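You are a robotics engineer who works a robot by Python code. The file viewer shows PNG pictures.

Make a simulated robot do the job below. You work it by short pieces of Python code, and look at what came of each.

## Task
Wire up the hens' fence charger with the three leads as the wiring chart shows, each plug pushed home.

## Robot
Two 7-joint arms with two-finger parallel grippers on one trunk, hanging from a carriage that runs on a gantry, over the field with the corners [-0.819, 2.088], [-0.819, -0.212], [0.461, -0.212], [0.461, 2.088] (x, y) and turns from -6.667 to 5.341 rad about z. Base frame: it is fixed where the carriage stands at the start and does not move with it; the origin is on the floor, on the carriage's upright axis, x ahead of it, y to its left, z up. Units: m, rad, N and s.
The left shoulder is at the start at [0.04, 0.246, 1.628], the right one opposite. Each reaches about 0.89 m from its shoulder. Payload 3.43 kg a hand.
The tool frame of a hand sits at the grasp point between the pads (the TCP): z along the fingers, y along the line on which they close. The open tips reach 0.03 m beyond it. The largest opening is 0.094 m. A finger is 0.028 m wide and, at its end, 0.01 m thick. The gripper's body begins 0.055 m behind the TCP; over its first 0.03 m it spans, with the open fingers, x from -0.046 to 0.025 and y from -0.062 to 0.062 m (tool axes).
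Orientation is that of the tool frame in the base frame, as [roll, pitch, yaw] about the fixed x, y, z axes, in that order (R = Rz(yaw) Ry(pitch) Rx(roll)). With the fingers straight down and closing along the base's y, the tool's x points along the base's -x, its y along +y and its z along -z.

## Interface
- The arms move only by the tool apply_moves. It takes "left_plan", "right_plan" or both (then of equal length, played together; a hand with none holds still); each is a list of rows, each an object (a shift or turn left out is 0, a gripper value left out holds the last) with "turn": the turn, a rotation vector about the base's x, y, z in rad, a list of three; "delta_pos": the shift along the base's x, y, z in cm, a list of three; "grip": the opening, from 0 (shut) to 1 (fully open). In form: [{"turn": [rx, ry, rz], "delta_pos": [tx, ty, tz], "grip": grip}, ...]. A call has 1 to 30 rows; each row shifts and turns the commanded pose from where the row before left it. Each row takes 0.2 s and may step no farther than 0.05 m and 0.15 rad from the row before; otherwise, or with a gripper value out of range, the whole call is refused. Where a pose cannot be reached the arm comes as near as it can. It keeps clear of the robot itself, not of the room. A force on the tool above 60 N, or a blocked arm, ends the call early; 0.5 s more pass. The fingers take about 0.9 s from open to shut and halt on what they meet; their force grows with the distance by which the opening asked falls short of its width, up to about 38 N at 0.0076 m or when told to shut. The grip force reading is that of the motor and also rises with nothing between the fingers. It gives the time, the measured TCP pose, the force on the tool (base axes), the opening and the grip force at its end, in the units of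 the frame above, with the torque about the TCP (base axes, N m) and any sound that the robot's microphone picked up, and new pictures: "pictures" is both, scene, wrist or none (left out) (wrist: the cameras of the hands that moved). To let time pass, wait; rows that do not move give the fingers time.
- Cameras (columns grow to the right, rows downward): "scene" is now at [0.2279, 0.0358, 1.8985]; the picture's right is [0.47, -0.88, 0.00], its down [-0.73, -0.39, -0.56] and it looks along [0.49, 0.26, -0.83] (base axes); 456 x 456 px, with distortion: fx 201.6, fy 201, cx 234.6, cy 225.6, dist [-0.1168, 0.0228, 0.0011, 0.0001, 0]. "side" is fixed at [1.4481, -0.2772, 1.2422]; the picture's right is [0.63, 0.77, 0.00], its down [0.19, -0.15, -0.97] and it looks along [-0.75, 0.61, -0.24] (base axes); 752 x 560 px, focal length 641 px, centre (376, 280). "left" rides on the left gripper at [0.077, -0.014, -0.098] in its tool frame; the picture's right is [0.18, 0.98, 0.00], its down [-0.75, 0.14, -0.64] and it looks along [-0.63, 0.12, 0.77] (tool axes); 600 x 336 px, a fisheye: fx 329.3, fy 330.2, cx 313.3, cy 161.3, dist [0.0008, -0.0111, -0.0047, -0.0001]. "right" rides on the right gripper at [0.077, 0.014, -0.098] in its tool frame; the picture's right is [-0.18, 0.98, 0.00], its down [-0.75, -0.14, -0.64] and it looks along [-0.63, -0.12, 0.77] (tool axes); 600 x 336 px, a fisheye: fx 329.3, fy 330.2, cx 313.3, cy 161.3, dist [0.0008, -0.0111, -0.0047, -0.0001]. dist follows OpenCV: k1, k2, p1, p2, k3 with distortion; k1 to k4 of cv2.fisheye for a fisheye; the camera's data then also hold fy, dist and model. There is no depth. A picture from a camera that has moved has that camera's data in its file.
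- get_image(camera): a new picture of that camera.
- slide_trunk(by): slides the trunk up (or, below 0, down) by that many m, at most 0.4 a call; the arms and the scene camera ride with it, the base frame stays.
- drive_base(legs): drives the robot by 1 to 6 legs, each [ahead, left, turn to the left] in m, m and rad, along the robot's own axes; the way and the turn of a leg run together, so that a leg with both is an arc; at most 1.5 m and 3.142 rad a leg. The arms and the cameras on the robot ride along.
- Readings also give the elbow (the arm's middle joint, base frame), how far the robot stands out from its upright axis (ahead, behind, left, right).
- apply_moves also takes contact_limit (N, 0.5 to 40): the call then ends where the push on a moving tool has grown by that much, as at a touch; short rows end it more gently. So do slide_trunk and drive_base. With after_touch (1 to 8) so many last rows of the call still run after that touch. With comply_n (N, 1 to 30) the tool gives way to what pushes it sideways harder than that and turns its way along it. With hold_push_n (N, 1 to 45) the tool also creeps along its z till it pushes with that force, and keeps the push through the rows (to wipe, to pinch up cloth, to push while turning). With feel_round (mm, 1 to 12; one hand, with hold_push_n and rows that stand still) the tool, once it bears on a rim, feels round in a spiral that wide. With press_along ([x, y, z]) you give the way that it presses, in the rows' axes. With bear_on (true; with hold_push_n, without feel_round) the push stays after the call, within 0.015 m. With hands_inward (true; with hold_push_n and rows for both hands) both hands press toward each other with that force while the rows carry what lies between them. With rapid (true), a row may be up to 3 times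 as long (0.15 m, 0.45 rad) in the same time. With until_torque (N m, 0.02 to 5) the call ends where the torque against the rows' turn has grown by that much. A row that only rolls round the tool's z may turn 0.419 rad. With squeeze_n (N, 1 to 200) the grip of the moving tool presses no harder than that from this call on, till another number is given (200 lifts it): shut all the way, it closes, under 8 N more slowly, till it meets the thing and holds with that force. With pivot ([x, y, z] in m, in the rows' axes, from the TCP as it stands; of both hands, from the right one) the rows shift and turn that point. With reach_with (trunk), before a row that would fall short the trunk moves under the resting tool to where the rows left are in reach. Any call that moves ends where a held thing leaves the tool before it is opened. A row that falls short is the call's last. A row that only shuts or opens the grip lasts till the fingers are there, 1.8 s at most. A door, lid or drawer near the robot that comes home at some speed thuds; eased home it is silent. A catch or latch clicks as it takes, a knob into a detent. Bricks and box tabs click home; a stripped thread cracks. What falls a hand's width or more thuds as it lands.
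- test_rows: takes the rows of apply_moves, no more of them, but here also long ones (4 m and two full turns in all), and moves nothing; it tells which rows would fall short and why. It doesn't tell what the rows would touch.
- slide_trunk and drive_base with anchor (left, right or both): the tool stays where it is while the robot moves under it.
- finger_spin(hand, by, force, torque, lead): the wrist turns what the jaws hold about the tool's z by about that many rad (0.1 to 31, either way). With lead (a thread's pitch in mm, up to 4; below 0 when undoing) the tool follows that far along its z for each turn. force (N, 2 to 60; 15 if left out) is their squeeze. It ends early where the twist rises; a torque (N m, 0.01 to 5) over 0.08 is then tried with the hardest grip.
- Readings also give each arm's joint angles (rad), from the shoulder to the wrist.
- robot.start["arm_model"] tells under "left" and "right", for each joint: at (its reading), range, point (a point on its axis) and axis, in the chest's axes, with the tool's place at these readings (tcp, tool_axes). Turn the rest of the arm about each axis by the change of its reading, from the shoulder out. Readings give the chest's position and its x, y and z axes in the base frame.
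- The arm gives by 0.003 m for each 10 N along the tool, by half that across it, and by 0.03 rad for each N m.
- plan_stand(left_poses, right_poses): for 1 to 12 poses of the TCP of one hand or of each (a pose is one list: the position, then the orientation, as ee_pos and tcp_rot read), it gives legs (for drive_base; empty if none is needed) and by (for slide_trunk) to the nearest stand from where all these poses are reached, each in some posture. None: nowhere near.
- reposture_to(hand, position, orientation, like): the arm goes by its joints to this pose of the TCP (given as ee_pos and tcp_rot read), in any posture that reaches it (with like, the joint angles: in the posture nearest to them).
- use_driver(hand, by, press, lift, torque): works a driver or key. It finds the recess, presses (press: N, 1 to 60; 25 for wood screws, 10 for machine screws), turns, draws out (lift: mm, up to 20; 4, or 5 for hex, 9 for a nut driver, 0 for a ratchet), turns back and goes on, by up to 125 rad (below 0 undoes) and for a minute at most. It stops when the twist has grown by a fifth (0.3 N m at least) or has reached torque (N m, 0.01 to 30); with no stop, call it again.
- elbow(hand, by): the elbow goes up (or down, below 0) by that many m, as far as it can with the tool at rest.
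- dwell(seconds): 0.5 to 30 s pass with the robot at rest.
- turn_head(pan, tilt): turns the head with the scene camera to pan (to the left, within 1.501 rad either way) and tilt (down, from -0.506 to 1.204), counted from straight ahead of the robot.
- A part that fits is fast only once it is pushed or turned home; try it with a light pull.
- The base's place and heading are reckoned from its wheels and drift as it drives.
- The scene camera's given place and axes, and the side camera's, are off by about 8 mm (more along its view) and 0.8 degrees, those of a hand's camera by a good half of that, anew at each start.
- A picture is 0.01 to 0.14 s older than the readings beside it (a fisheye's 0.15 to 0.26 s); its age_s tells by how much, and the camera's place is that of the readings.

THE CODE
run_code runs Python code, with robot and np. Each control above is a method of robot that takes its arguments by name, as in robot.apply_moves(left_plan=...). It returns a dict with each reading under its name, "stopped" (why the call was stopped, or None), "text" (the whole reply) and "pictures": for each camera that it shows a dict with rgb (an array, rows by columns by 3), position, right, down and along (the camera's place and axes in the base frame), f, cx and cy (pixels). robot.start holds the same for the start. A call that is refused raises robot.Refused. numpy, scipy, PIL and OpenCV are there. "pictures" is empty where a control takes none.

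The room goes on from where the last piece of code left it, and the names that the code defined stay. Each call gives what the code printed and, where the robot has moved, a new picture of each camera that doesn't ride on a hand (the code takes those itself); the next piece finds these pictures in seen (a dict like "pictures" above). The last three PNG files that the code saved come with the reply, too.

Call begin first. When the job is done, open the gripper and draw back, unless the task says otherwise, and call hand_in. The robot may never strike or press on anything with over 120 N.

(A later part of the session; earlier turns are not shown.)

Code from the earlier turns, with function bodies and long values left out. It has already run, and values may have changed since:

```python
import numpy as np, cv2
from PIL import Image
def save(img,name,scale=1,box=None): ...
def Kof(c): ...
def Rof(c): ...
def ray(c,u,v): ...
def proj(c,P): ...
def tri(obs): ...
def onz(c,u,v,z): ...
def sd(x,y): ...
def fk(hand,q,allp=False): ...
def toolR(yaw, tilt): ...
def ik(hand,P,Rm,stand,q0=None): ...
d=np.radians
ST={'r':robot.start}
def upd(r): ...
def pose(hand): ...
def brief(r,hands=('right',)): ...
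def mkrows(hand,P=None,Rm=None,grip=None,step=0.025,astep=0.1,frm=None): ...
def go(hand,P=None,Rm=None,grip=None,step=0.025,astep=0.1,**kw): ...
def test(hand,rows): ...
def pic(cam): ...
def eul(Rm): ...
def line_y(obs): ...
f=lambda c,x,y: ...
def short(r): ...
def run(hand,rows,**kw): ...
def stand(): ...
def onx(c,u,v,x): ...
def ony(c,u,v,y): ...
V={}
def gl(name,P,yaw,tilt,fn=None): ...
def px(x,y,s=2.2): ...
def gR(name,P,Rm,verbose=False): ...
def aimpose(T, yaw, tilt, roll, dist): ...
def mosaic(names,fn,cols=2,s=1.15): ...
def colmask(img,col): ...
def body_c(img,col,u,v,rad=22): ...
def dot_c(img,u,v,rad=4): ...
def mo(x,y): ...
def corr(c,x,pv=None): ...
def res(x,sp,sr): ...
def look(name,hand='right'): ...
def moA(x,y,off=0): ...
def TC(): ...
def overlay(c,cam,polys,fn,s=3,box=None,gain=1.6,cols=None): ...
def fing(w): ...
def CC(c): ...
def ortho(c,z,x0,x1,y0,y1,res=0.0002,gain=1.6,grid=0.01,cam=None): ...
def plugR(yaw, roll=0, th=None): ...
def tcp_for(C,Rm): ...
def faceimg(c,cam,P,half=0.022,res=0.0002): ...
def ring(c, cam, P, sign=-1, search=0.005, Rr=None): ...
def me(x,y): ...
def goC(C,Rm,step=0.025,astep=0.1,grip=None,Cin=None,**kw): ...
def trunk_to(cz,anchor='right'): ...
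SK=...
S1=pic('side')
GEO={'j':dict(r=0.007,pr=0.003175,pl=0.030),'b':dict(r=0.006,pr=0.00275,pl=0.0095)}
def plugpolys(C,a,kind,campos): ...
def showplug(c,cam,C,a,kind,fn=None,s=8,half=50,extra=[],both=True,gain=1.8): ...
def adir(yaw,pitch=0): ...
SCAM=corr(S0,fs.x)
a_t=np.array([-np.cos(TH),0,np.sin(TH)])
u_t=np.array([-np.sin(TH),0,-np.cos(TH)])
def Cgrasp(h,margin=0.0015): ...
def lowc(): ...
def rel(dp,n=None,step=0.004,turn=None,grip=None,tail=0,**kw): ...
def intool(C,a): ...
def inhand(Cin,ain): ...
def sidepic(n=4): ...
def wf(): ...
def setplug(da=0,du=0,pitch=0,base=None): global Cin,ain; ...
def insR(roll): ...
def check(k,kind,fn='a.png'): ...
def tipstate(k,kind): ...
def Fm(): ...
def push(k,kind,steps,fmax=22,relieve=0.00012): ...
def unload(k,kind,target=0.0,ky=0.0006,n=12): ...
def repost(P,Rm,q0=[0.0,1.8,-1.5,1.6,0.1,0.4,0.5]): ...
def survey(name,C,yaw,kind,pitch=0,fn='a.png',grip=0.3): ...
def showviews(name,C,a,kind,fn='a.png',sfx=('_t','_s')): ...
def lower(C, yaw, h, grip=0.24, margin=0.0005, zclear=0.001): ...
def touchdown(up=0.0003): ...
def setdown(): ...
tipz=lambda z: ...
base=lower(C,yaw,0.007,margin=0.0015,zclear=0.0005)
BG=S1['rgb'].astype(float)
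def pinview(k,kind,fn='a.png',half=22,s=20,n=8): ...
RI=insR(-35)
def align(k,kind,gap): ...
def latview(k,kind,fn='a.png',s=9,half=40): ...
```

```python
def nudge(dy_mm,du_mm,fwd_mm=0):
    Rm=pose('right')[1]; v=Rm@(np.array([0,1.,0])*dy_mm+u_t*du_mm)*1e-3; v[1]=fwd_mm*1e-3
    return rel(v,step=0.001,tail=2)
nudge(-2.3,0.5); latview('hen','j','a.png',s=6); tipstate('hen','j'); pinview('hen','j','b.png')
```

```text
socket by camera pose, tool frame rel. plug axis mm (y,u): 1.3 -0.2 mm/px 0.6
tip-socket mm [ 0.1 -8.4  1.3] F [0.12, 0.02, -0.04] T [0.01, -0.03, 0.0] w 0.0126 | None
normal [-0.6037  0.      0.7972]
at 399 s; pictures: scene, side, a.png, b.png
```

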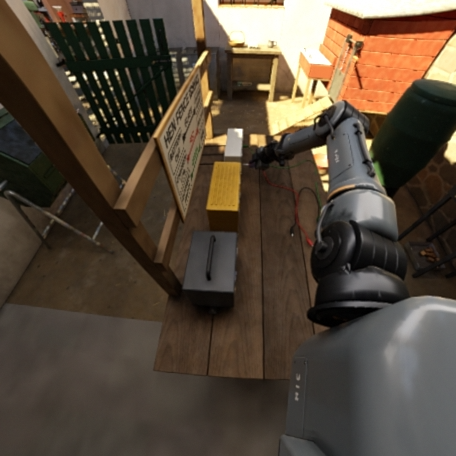

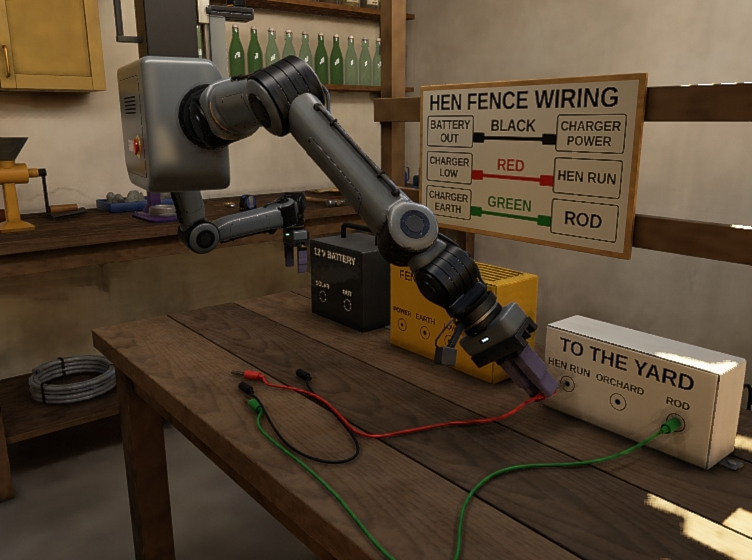

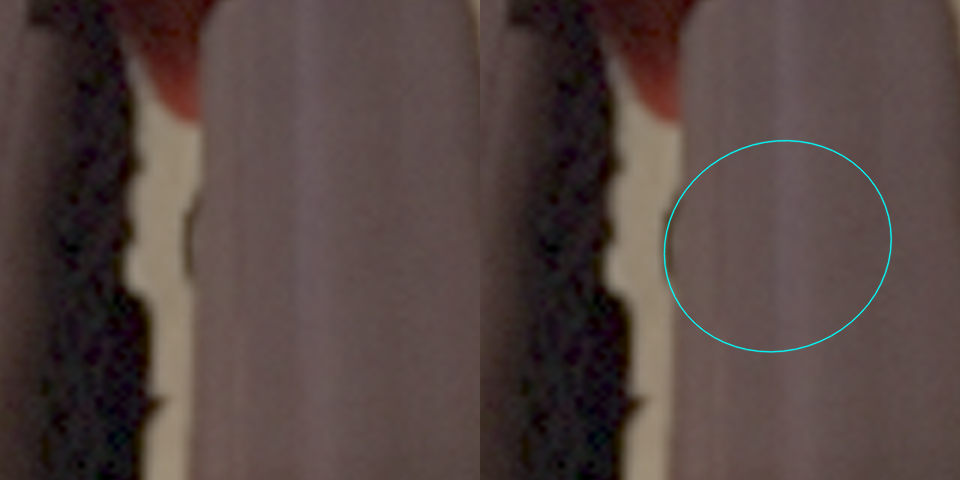

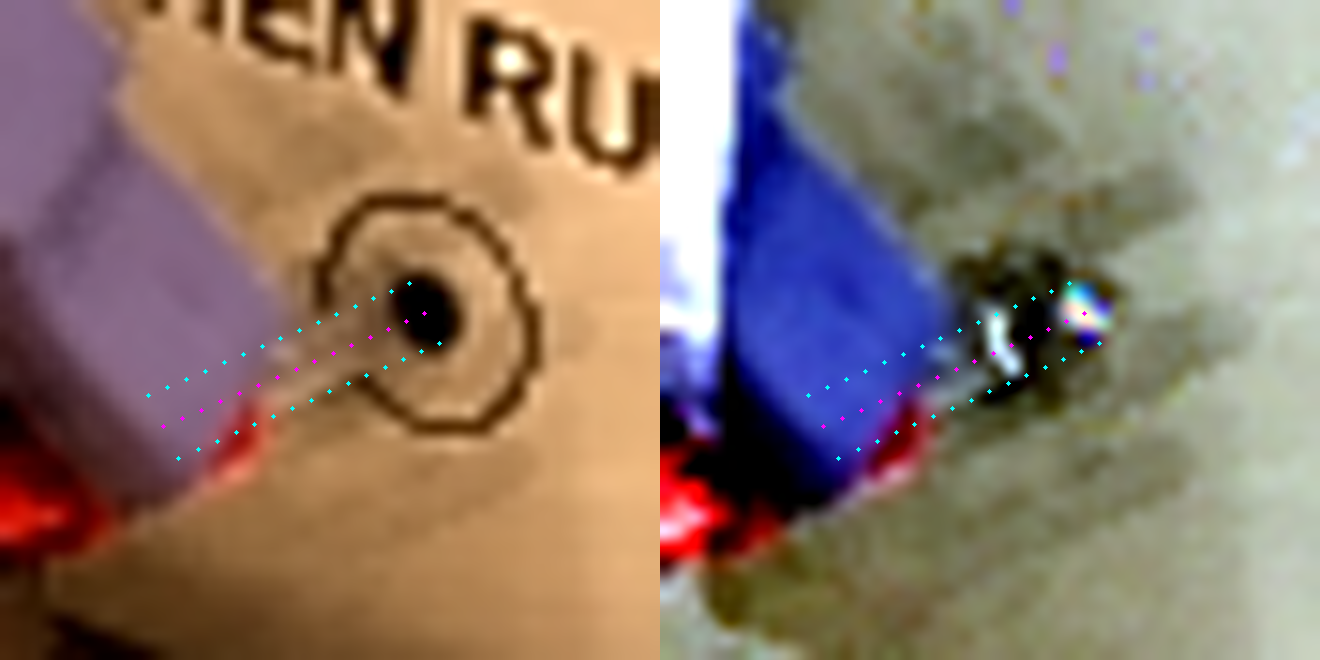

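```python
def depth(k,kind):
    C_,a_=inhand(Cin,ain); return (C_+a_*(0.013+GEO[kind]['pl'])-SK[k])[1]
def pushhome(k,kind,fmax=22,nmax=40):
    snap=False; full=GEO[kind]['pl']
    for i in range(nmax):
        F=Fm(); lat=np.array([F[0],0,F[2]]); lat=np.clip(np.where(np.abs(lat)>1.5,lat,0)*0.00009,-0.0008,0.0008)
        s_=0.003 if depth(k,kind)<full-0.008 else 0.0015
        r=rel(lat+[0,s_,0],step=0.001,tail=3,contact_limit=15); tipstate(k,kind)
        snap|='heard' in r['text']; F=Fm()
        if r['stopped'] or short(r) or abs(F[1])>fmax or np.hypot(F[0],F[2])>12 or (snap and abs(F[1])>17): break
    return snap
nudge(0.2,-0.2)
r=rel([0,0.016,0],step=0.001,tail=3,contact_limit=4.5); tipstate('hen','j')
if depth('hen','j')>0.004: print(pushhome('hen','j'))
check('hen','j')
```

```text
tip-socket mm [1.1 9.2 0.3] F [0.63, -0.69, -1.31] T [-0.06, -0.02, -0.05] w 0.0126 | None
tip-socket mm [ 1.8 11.4 -0.3] F [0.03, -2.56, 0.34] T [-0.05, 0.02, -0.03] w 0.0126 | None
tip-socket mm [ 1.6 14.  -0.9] F [-1.27, -3.81, 0.69] T [-0.07, 0.04, 0.02] w 0.0126 | None
tip-socket mm [ 0.9 15.4 -0. ] F [-1.47, -3.29, 0.85] T [0.01, 0.04, 0.02] w 0.0126 | None
tip-socket mm [ 0.3 18.   0.7] F [-0.37, -5.43, 0.74] T [-0.07, -0.03, -0.08] w 0.0126 | None
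tip-socket mm [ 1.3 18.   0.5] F [-2.23, -9.1, 2.25] T [-0.09, 0.03, -0.07] w 0.0126 | None
tip-socket mm [ 1.4 20.1 -0.4] F [-1.78, -11.52, 1.17] T [-0.2, 0.03, -0.08] w 0.0126 | None
tip-socket mm [ 1.3 23.6  0.6] F [-1.03, -9.15, 0.03] T [-0.23, 0.01, -0.1] w 0.0126 | None
tip-socket mm [ 0.6 24.5 -0.1] F [-1.19, -9.29, -0.04] T [-0.21, 0.02, -0.12] w 0.0126 | None
tip-socket mm [ 2.  28.5  0.9] F [-1.1, -8.99, -0.21] T [-0.21, 0.01, -0.08] w 0.0126 | None
tip-socket mm [ 1.1 28.2  0.1] F [-0.03, -9.06, -1.05] T [-0.24, 0.01, -0.17] w 0.0126 | None
  >> heard: snap
tip-socket mm [ 0.9 29.4 -0.8] F [-1.76, -10.37, 0.4] T [-0.2, 0.01, -0.1] w 0.0126 | None
tip-socket mm [ 0.9 29.4 -0.7] F [-2.08, -11.89, 0.69] T [-0.22, 0.05, -0.1] w 0.0126 | None
tip-socket mm [ 0.9 29.5 -0.7] F [-2.63, -14.2, 0.7] T [-0.26, 0.02, -0.14] w 0.0126 | None
tip-socket mm [ 1.1 29.5 -0.8] F [-0.86, -16.12, 0.13] T [-0.26, 0.03, -0.25] w 0.0126 | None
tip-socket mm [ 1.  29.5 -0.8] F [-2.58, -19.73, 2.2] T [-0.22, 0.01, -0.2] w 0.0126 | None
True
tip [0.9519 0.5139 0.8679] tip-socket [ 1.1112 29.4348 -0.7816] axis [ 0.0132  0.9996 -0.0253]
at 424 s; pictures: scene, side, a.png
```

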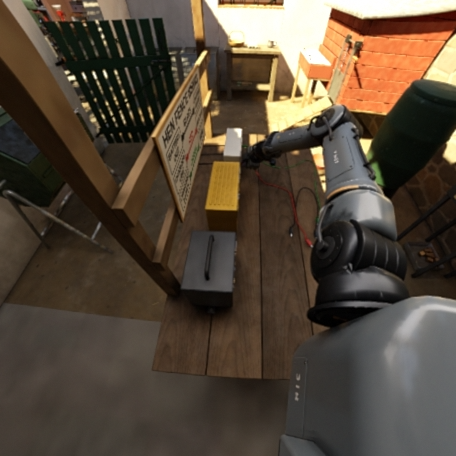

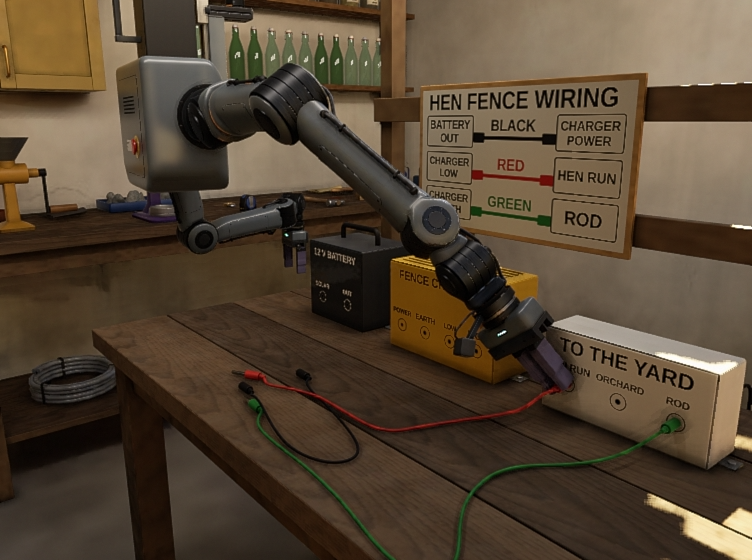

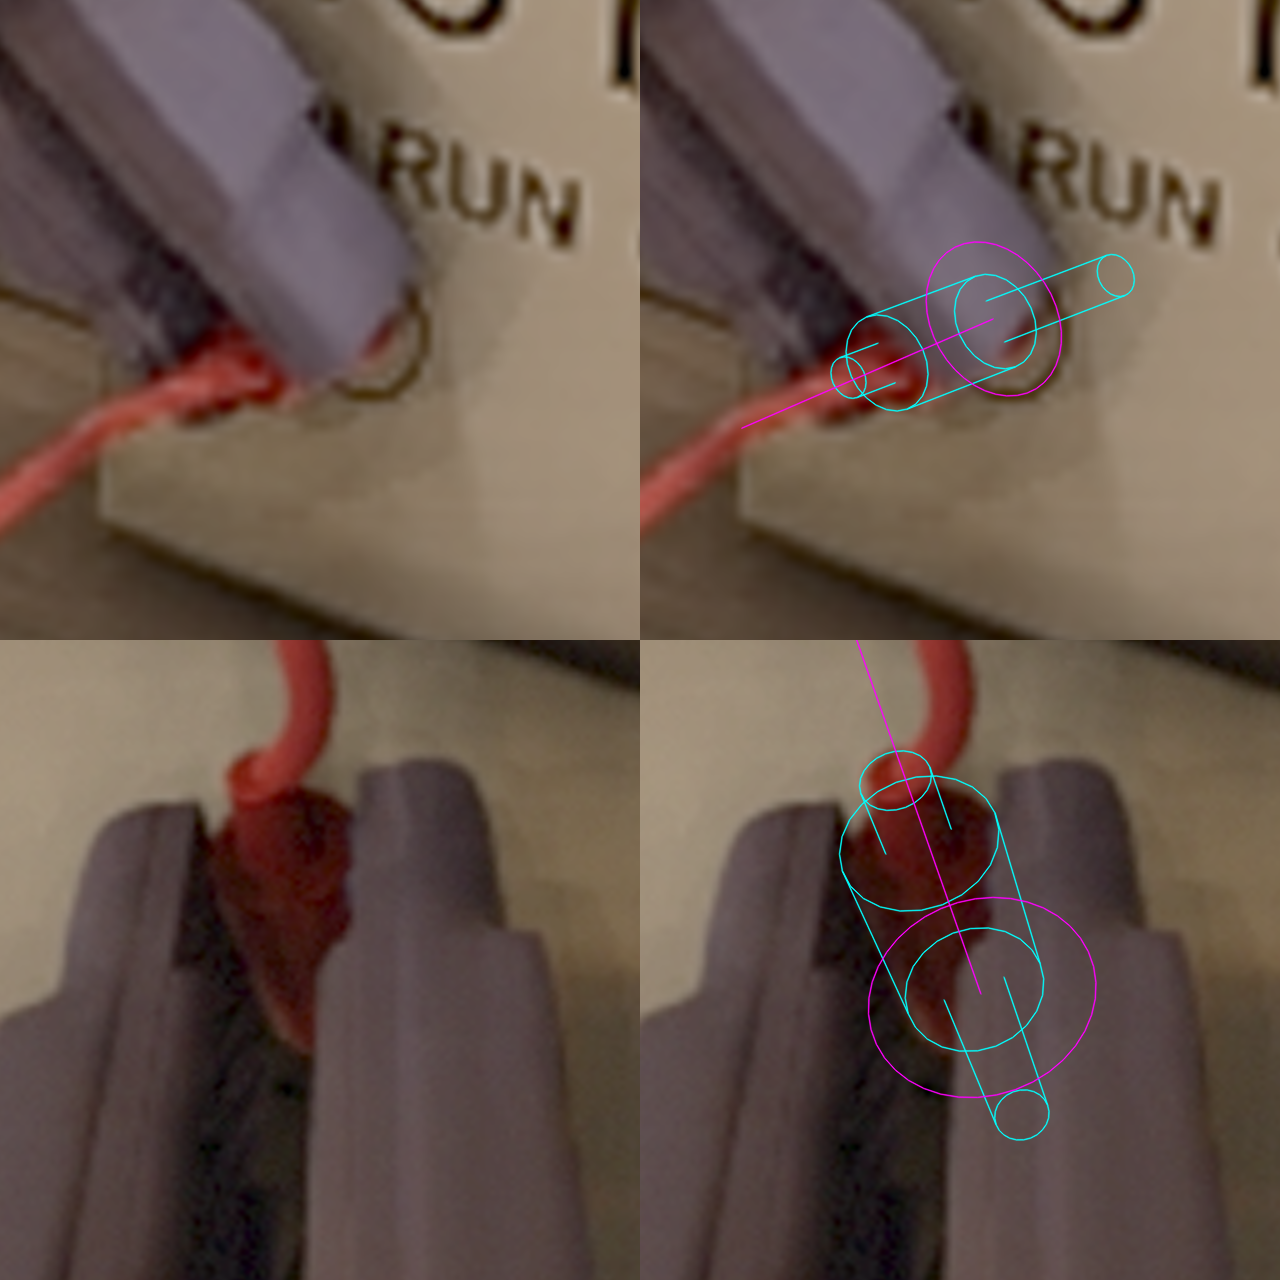

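```python
def release(k,kind,pull=2.5,ky=0.0005,fn='a.png'):
    unload(k,kind,ky=ky)
    print('pull'); unload(k,kind,target=pull,ky=ky,n=3); print('rest'); unload(k,kind,ky=ky,n=4)
    r=run('right',[{'grip':0.3}]); tipstate(k,kind)
    zt=pose('right')[1][:,2]
    r=rel(-zt*0.03+[0,-0.004,0],step=0.003,contact_limit=5); tipstate(k,kind)
    c2=look(k+'_back'); sp=sidepic(); Ch=SK[k]-[0,0.013,0]
    save(np.vstack([showplug(sp,SCAM,Ch,[0,1,0],kind,s=10,half=32),showplug(c2,CC(c2),Ch,[0,1,0],kind,s=8,half=40,gain=2.2)]),fn)
release('hen','j')
```

```text
tip-socket mm [ 1.  29.5 -0.8] F [0.05, -10.6, -1.1] T [-0.3, 0.0, -0.23] w 0.0126 | None
tip-socket mm [ 1.  29.4 -0.6] F [1.08, -3.91, -1.74] T [-0.25, 0.02, -0.19] w 0.0126 | None
tip-socket mm [ 0.9 29.4 -0.5] F [1.56, -1.79, -2.08] T [-0.28, 0.04, -0.16] w 0.0126 | None
tip-socket mm [ 0.8 29.4 -0.6] F [2.62, 0.09, -3.49] T [-0.22, -0.04, -0.16] w 0.0126 | None
tip-socket mm [ 1.  30.1  1.1] F [0.31, 0.24, -0.78] T [-0.15, 0.0, -0.17] w 0.0126 | None
pull
tip-socket mm [ 0.9 30.1  1.1] F [2.02, 1.98, -0.95] T [-0.16, -0.04, -0.16] w 0.0126 | None
rest
tip-socket mm [ 0.8 30.2  1.3] F [-0.24, 0.47, 0.36] T [-0.14, 0.02, -0.09] w 0.0126 | None
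tip-socket mm [ 0.9 30.2  1.3] F [0.13, 0.43, 0.44] T [-0.03, 0.04, 0.04] w 0.0286 | None
tip-socket mm [-15.1  13.2  22.8] F [0.6, 0.5, -0.3] T [0.0, 0.02, -0.02] w 0.0286 | None
at 436 s; pictures: scene, side, a.png
```

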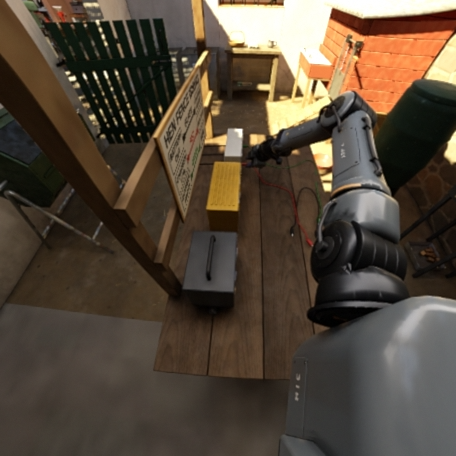

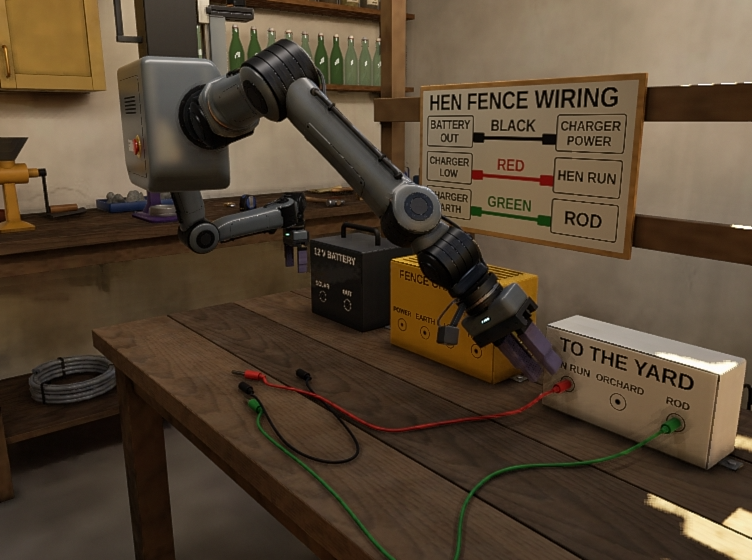

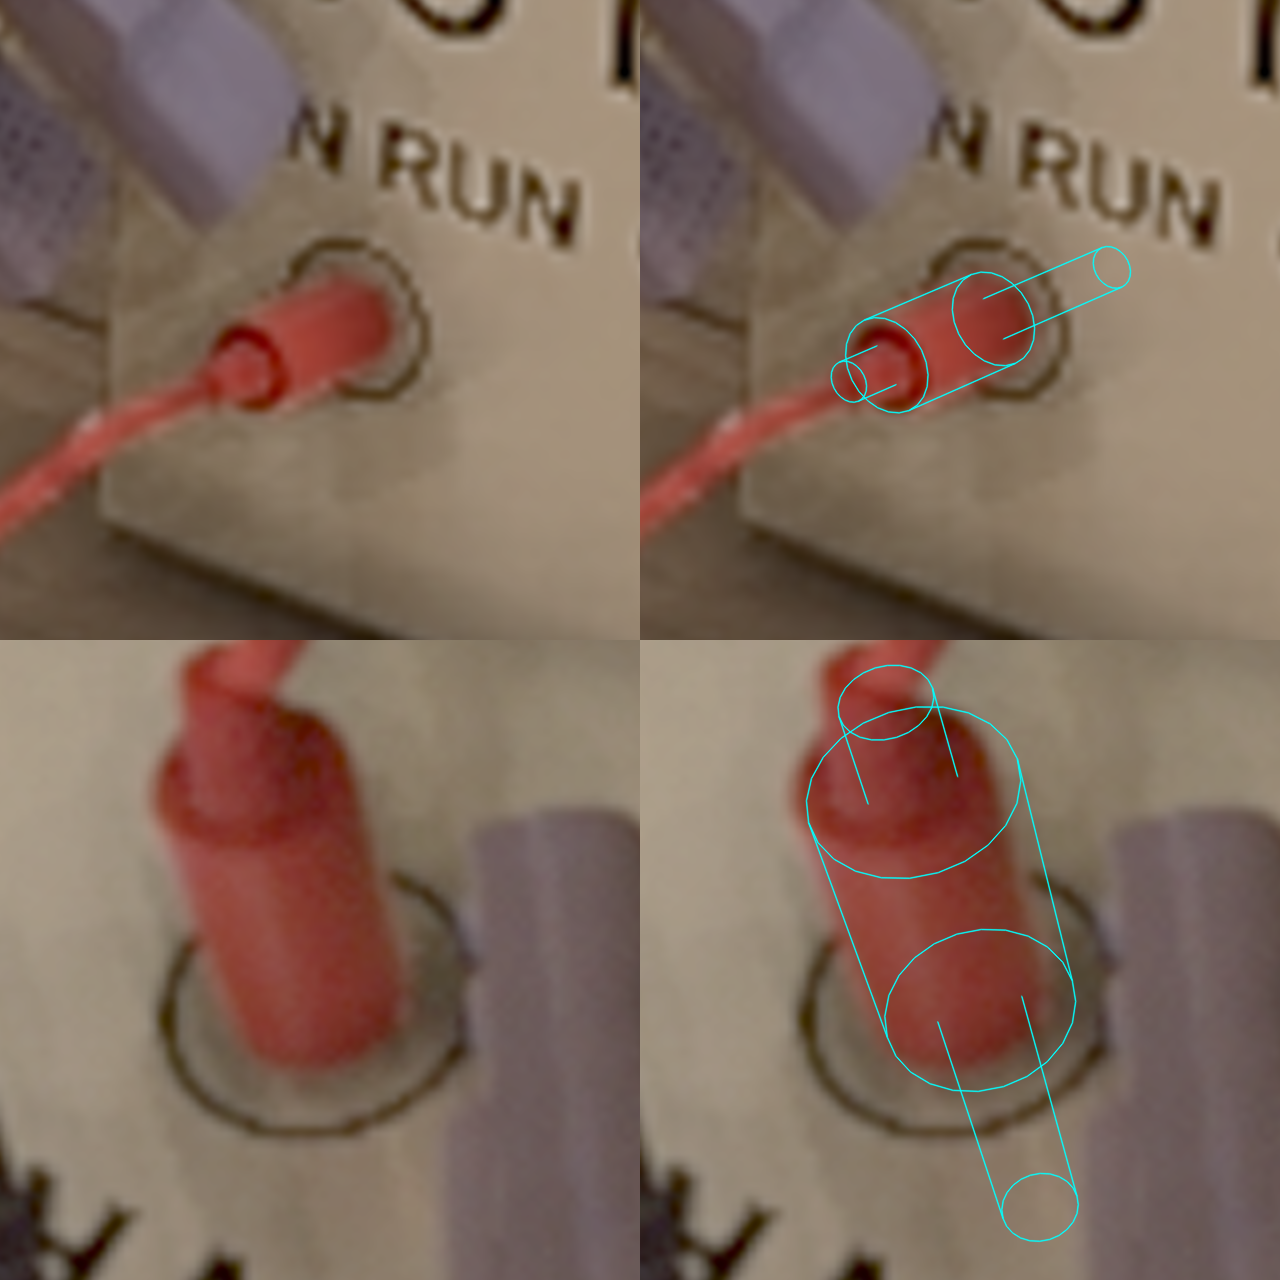

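```python
goC([0.86,0.36,0.95],plugR(90,-25)); trunk_to(1.37)
run('right',[{'grip':1.0}])
gR('ov6',[0.66,0.24,1.0],toolR(d(110),d(-18))); brief(ST['r'])
save(np.clip(255*(V['ov6']['rgb']/255.)**0.6,0,255),'b.png',2.2)
survey('r1',[0.5362,0.1932,0.827],207,'j'); brief(ST['r'])
```

```text
right pos [0.6594, 0.2406, 1.0005] rot [3.14, -0.307, -1.216] F [0.4, -1.0, 0.8] T [0.03, -0.01, 0.0] w 0.0939 gf 0.1 q [0.061, 2.136, -1.353, 1.998, -0.525, 0.019, 1.11] elb [0.5537, 0.254, 1.5218]
stopped: None clock 444.5
  >> stops so far: 4
right pos [0.5573, 0.2046, 0.8849] rot [3.139, 0.398, 0.473] F [-1.1, 0.7, 0.4] T [0.01, 0.01, -0.03] w 0.0285 gf 0.1 q [-0.12, 1.817, -1.436, 1.799, -0.248, 0.335, -0.649] elb [0.5866, 0.2628, 1.4148]
stopped: None clock 452.7
  >> stops so far: 4
at 453 s; pictures: scene, side, b.png, a.png
```

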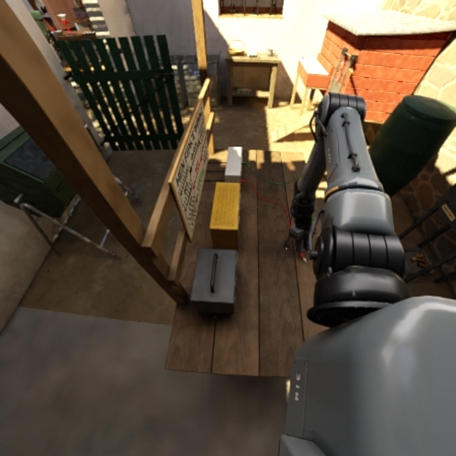

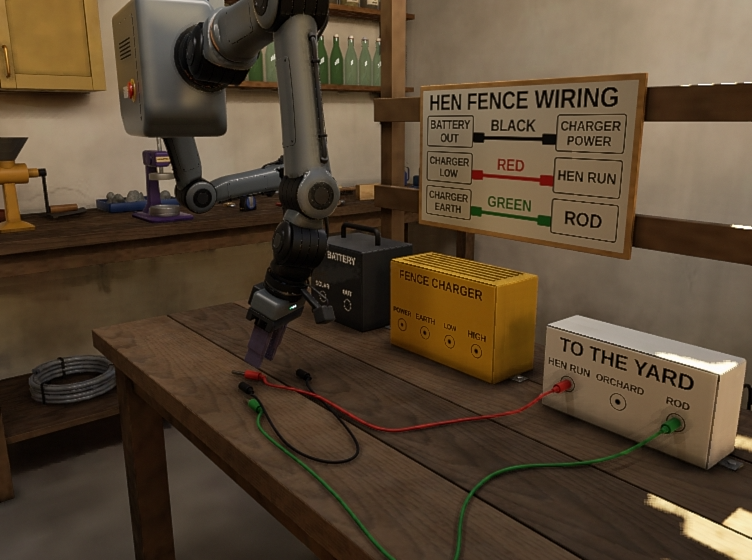

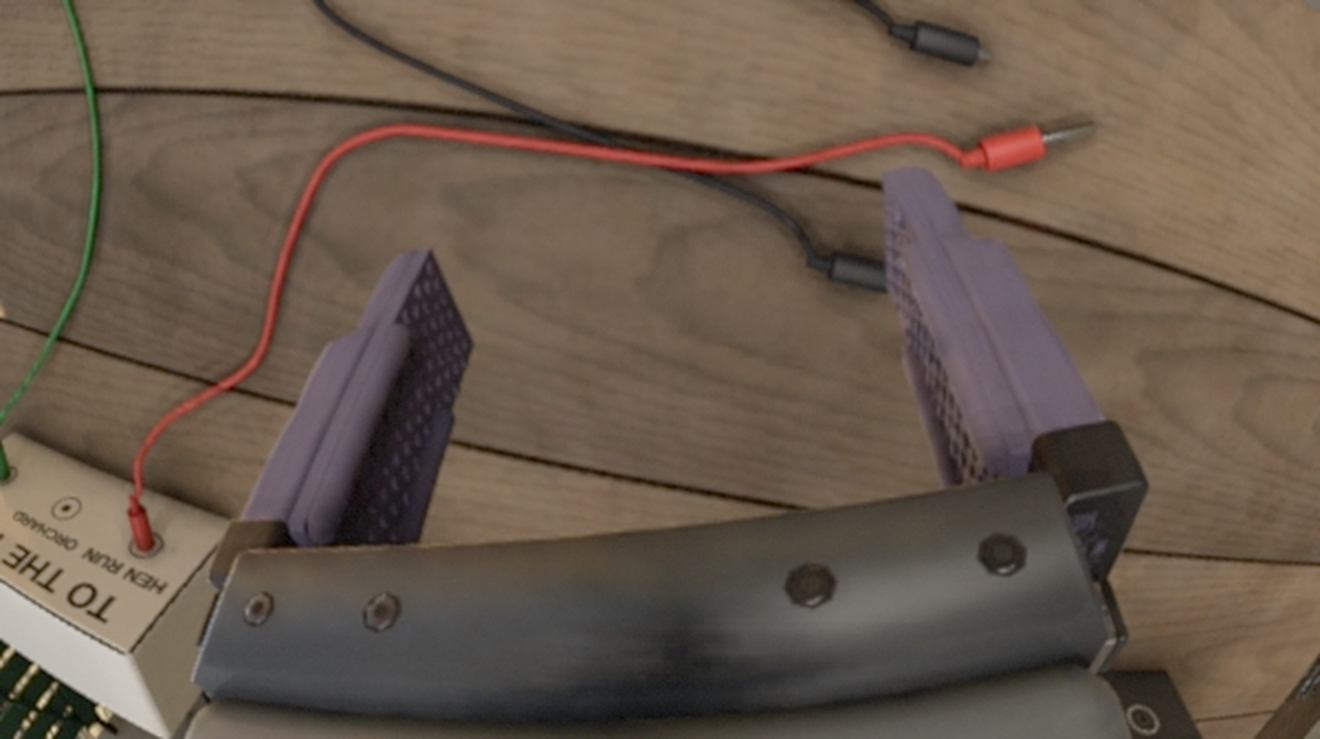

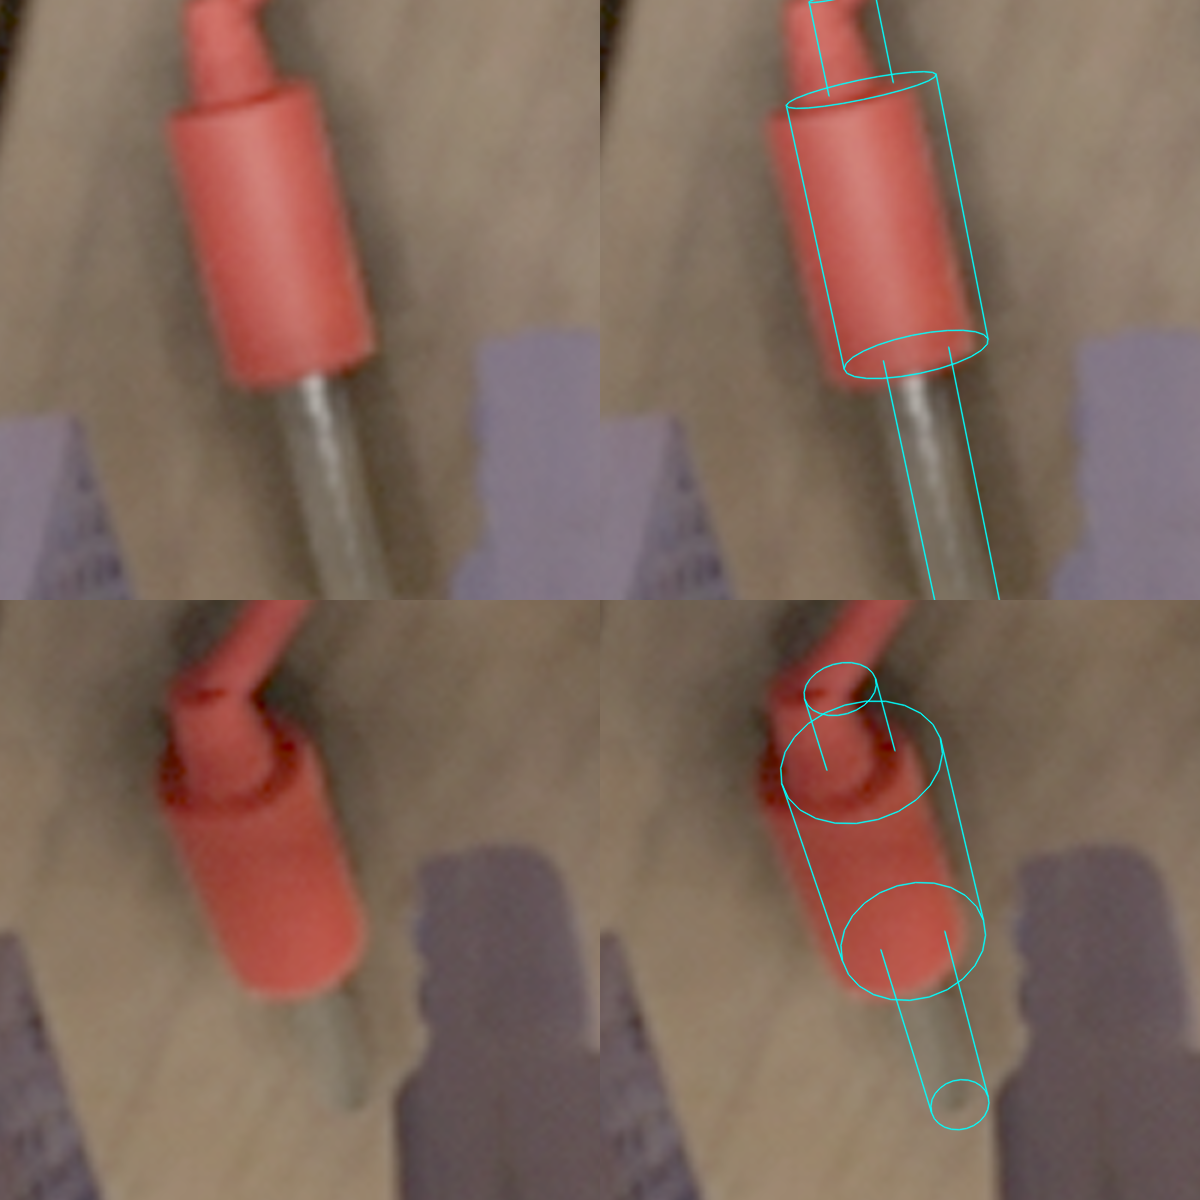

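```python
ZT=0.8202
base=lower([0.5352,0.1947],207.5,0.007,margin=0.0015,zclear=0.001); base=Cgrasp(0.0065); touchdown()
c1=look('r1_l'); showplug(c1,TC(),base,a_t,'j','a.png',s=6,half=50,gain=2.2); print(lowc(),Fm())
```

```text
low corner [0.5468 0.2019 0.8213] [0.1, 0.1, -0.3] None
touch [0.5475 0.1993 0.8199] [0.4, -0.5, 0.1] True
[0.5475 0.1994 0.8199] [0.46 0.46 0.16]
[0.5475 0.1994 0.8199] [ 0.18  0.06 -0.01]
at 459 s; pictures: scene, side, a.png
```

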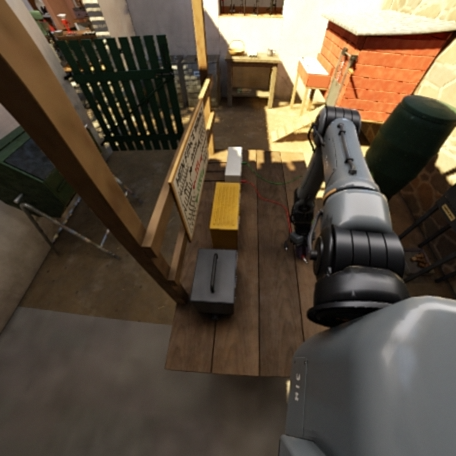

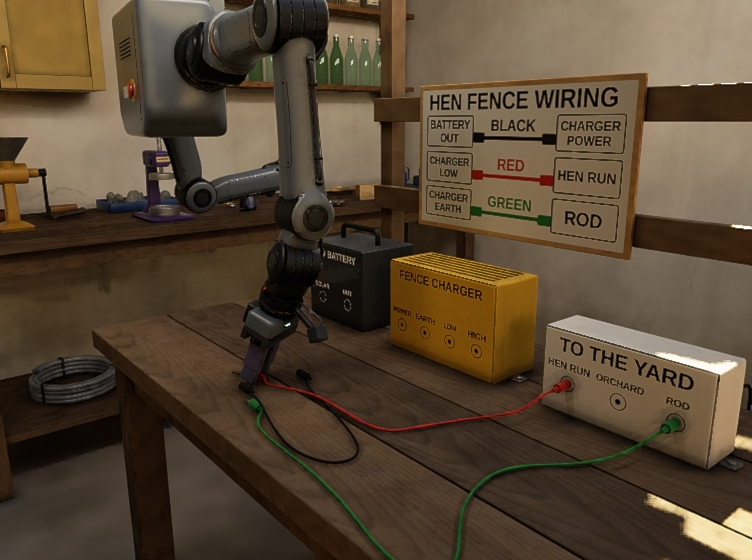

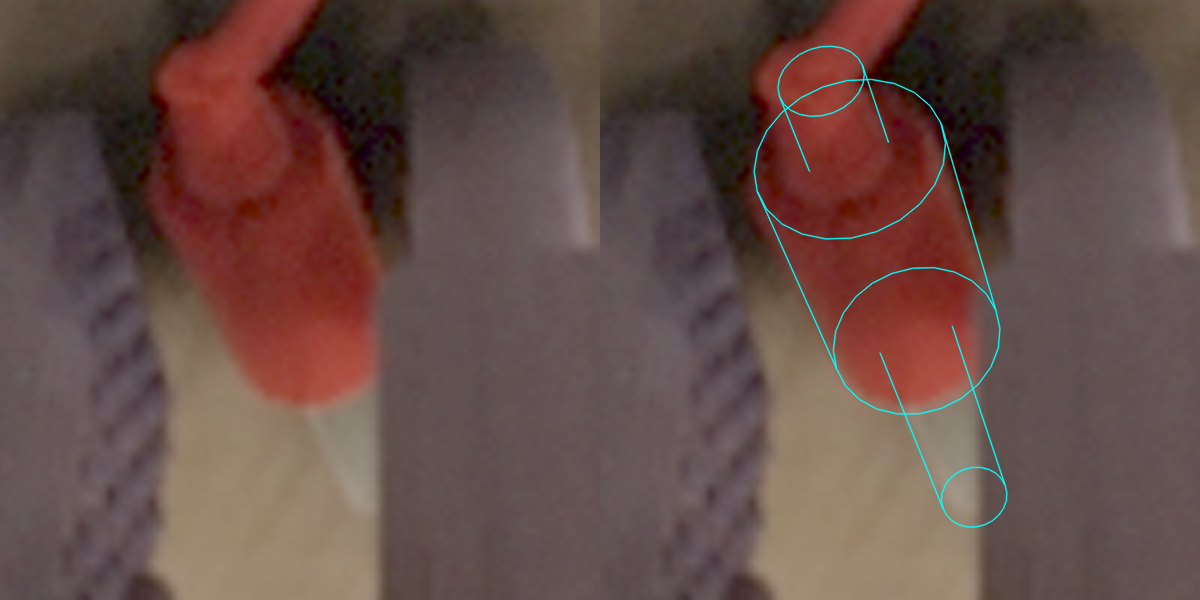

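```python
rel(-adir(207.5)*0.0006+[0,0,0.0001],tail=2)
r=run('right',[{'grip':0.0}]); print(r['right_gripper_width'])
r=rel([0,0,0.03],step=0.005); c2=look('r1_u')
showplug(c2,TC(),base,a_t,'j','c.png',s=5,half=50,gain=2.2)
assert 0.011<ST['r']['right_gripper_width']<0.015
setplug(0.0005,-0.0002,-1.2,base)
goC([0.575,0.215,0.95],plugR(195),Cin=Cin,step=0.015,astep=0.06)
goC([0.66,0.34,0.96],plugR(130,-5),Cin=Cin,step=0.015,astep=0.06)
RI=insR(-20)
goC([0.71,0.40,0.89],RI,Cin=Cin,step=0.015,astep=0.06)
SK['low']=np.array([0.7116,0.4842,0.8687])
brief(goC(SK['low']-[0,0.043+0.014,0],RI,Cin=Cin,step=0.008)); upd(robot.dwell(seconds=0.6))
align('low','j',0.007)
latview('low','j','a.png',s=6); pinview('low','j','b.png')
```

```text
0.0123
right pos [0.7034, 0.4123, 0.8924] rot [-2.756, 0.395, -1.419] F [-0.1, 0.3, 1.0] T [-0.05, -0.02, 0.02] w 0.0123 gf 37.8 q [0.681, 1.777, -1.93, 1.745, 0.176, -0.216, 1.201] elb [0.5815, 0.2139, 1.3906]
stopped: None clock 473.8
  >> right joints allow a turn about the tool's z of: [1.92, -4.189]
  >> stops so far: 4
tip-socket mm [ 0.7 -9.3 -0.8] F [0.28, 0.1, -0.19] T [0.0, -0.02, 0.02] w 0.0123 | None
socket by camera pose, tool frame rel. plug axis mm (y,u): -1.6 0.6 mm/px 0.6
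normal [-0.4553  0.      0.8904]
at 477 s; pictures: scene, side, c.png, a.png, b.png
```

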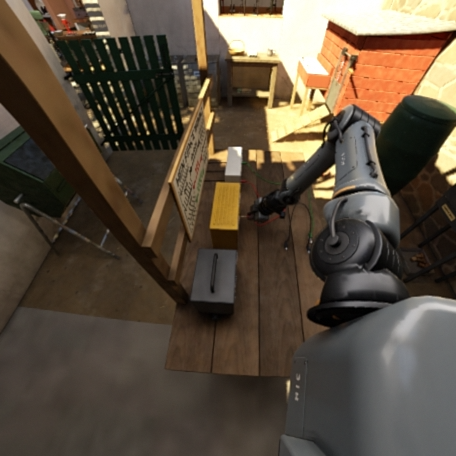

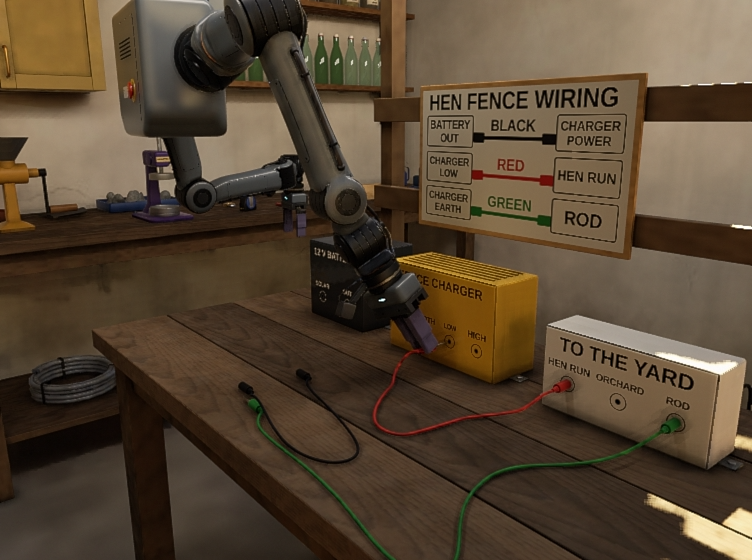

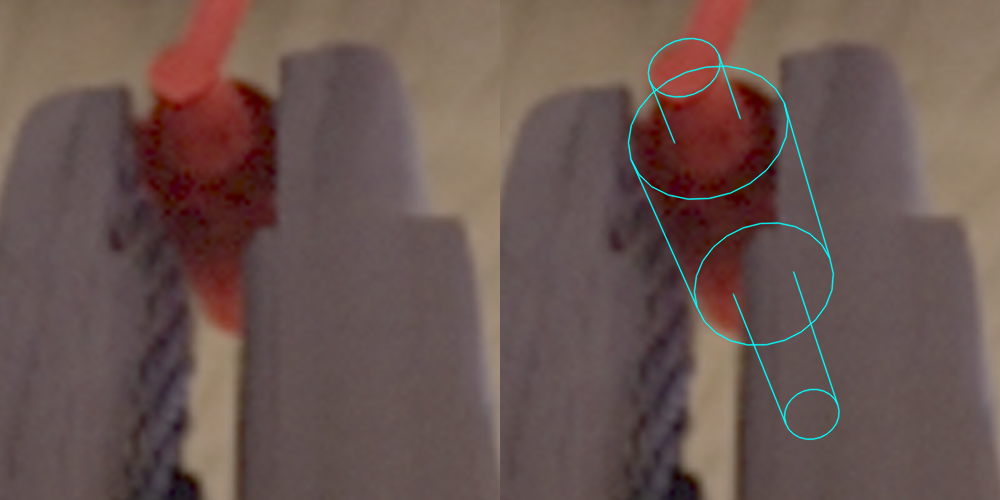

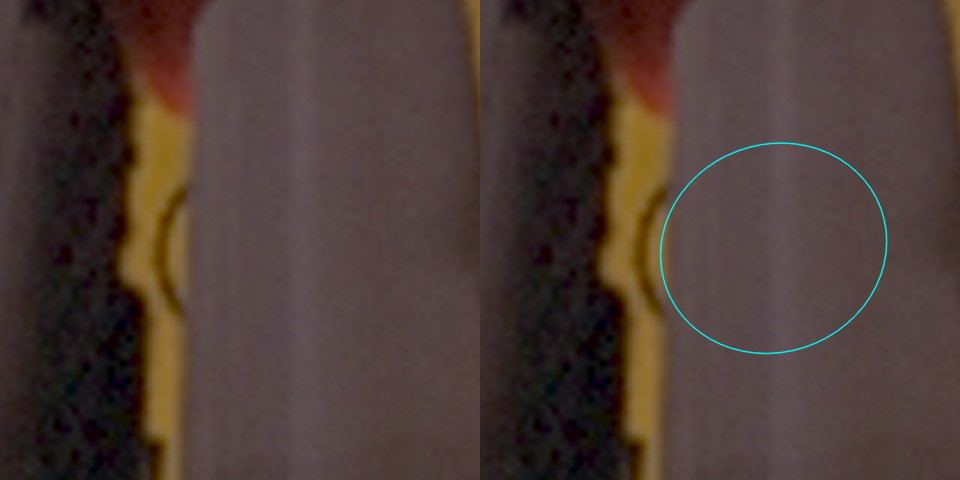

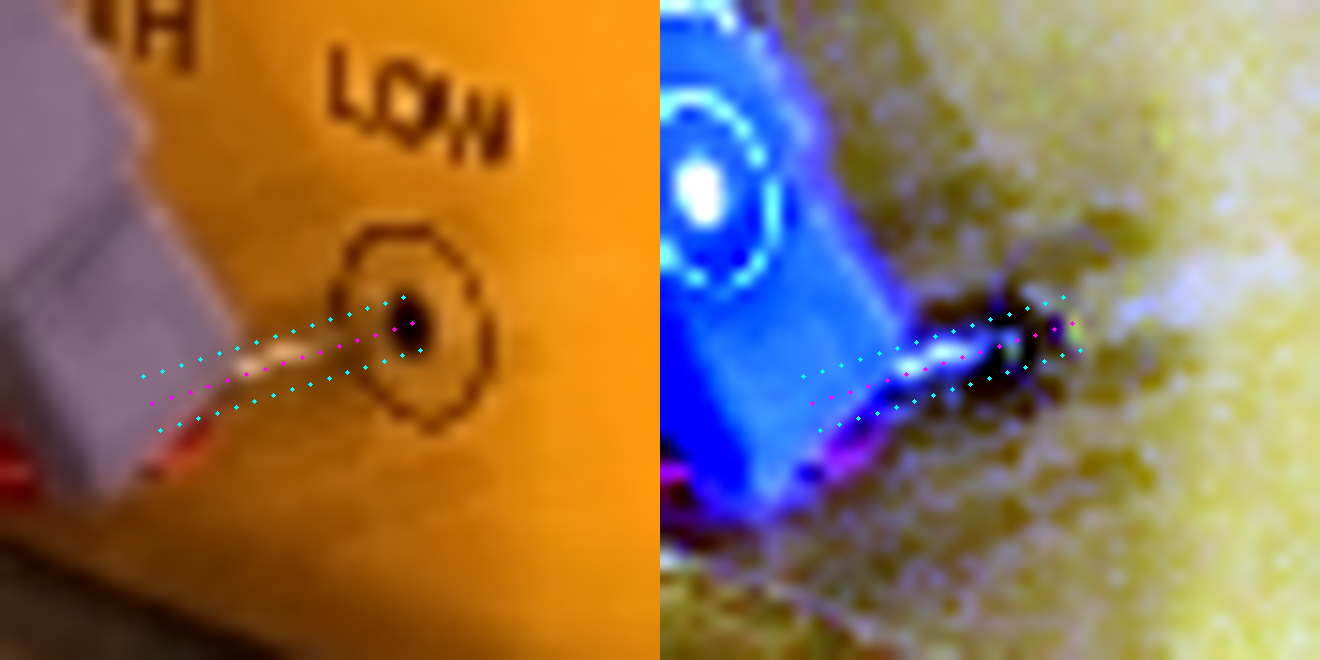

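```python
nudge(-1.7,1.3,1.5); latview('low','j','a.png',s=6); tipstate('low','j'); pinview('low','j','b.png')
```

```text
socket by camera pose, tool frame rel. plug axis mm (y,u): 2.2 -1.6 mm/px 0.59
tip-socket mm [ 1.9 -6.2  1.7] F [0.06, -0.09, -0.32] T [0.02, 0.01, 0.0] w 0.0123 | None
normal [-0.4553  0.      0.8904]
at 478 s; pictures: scene, side, a.png, b.png
```

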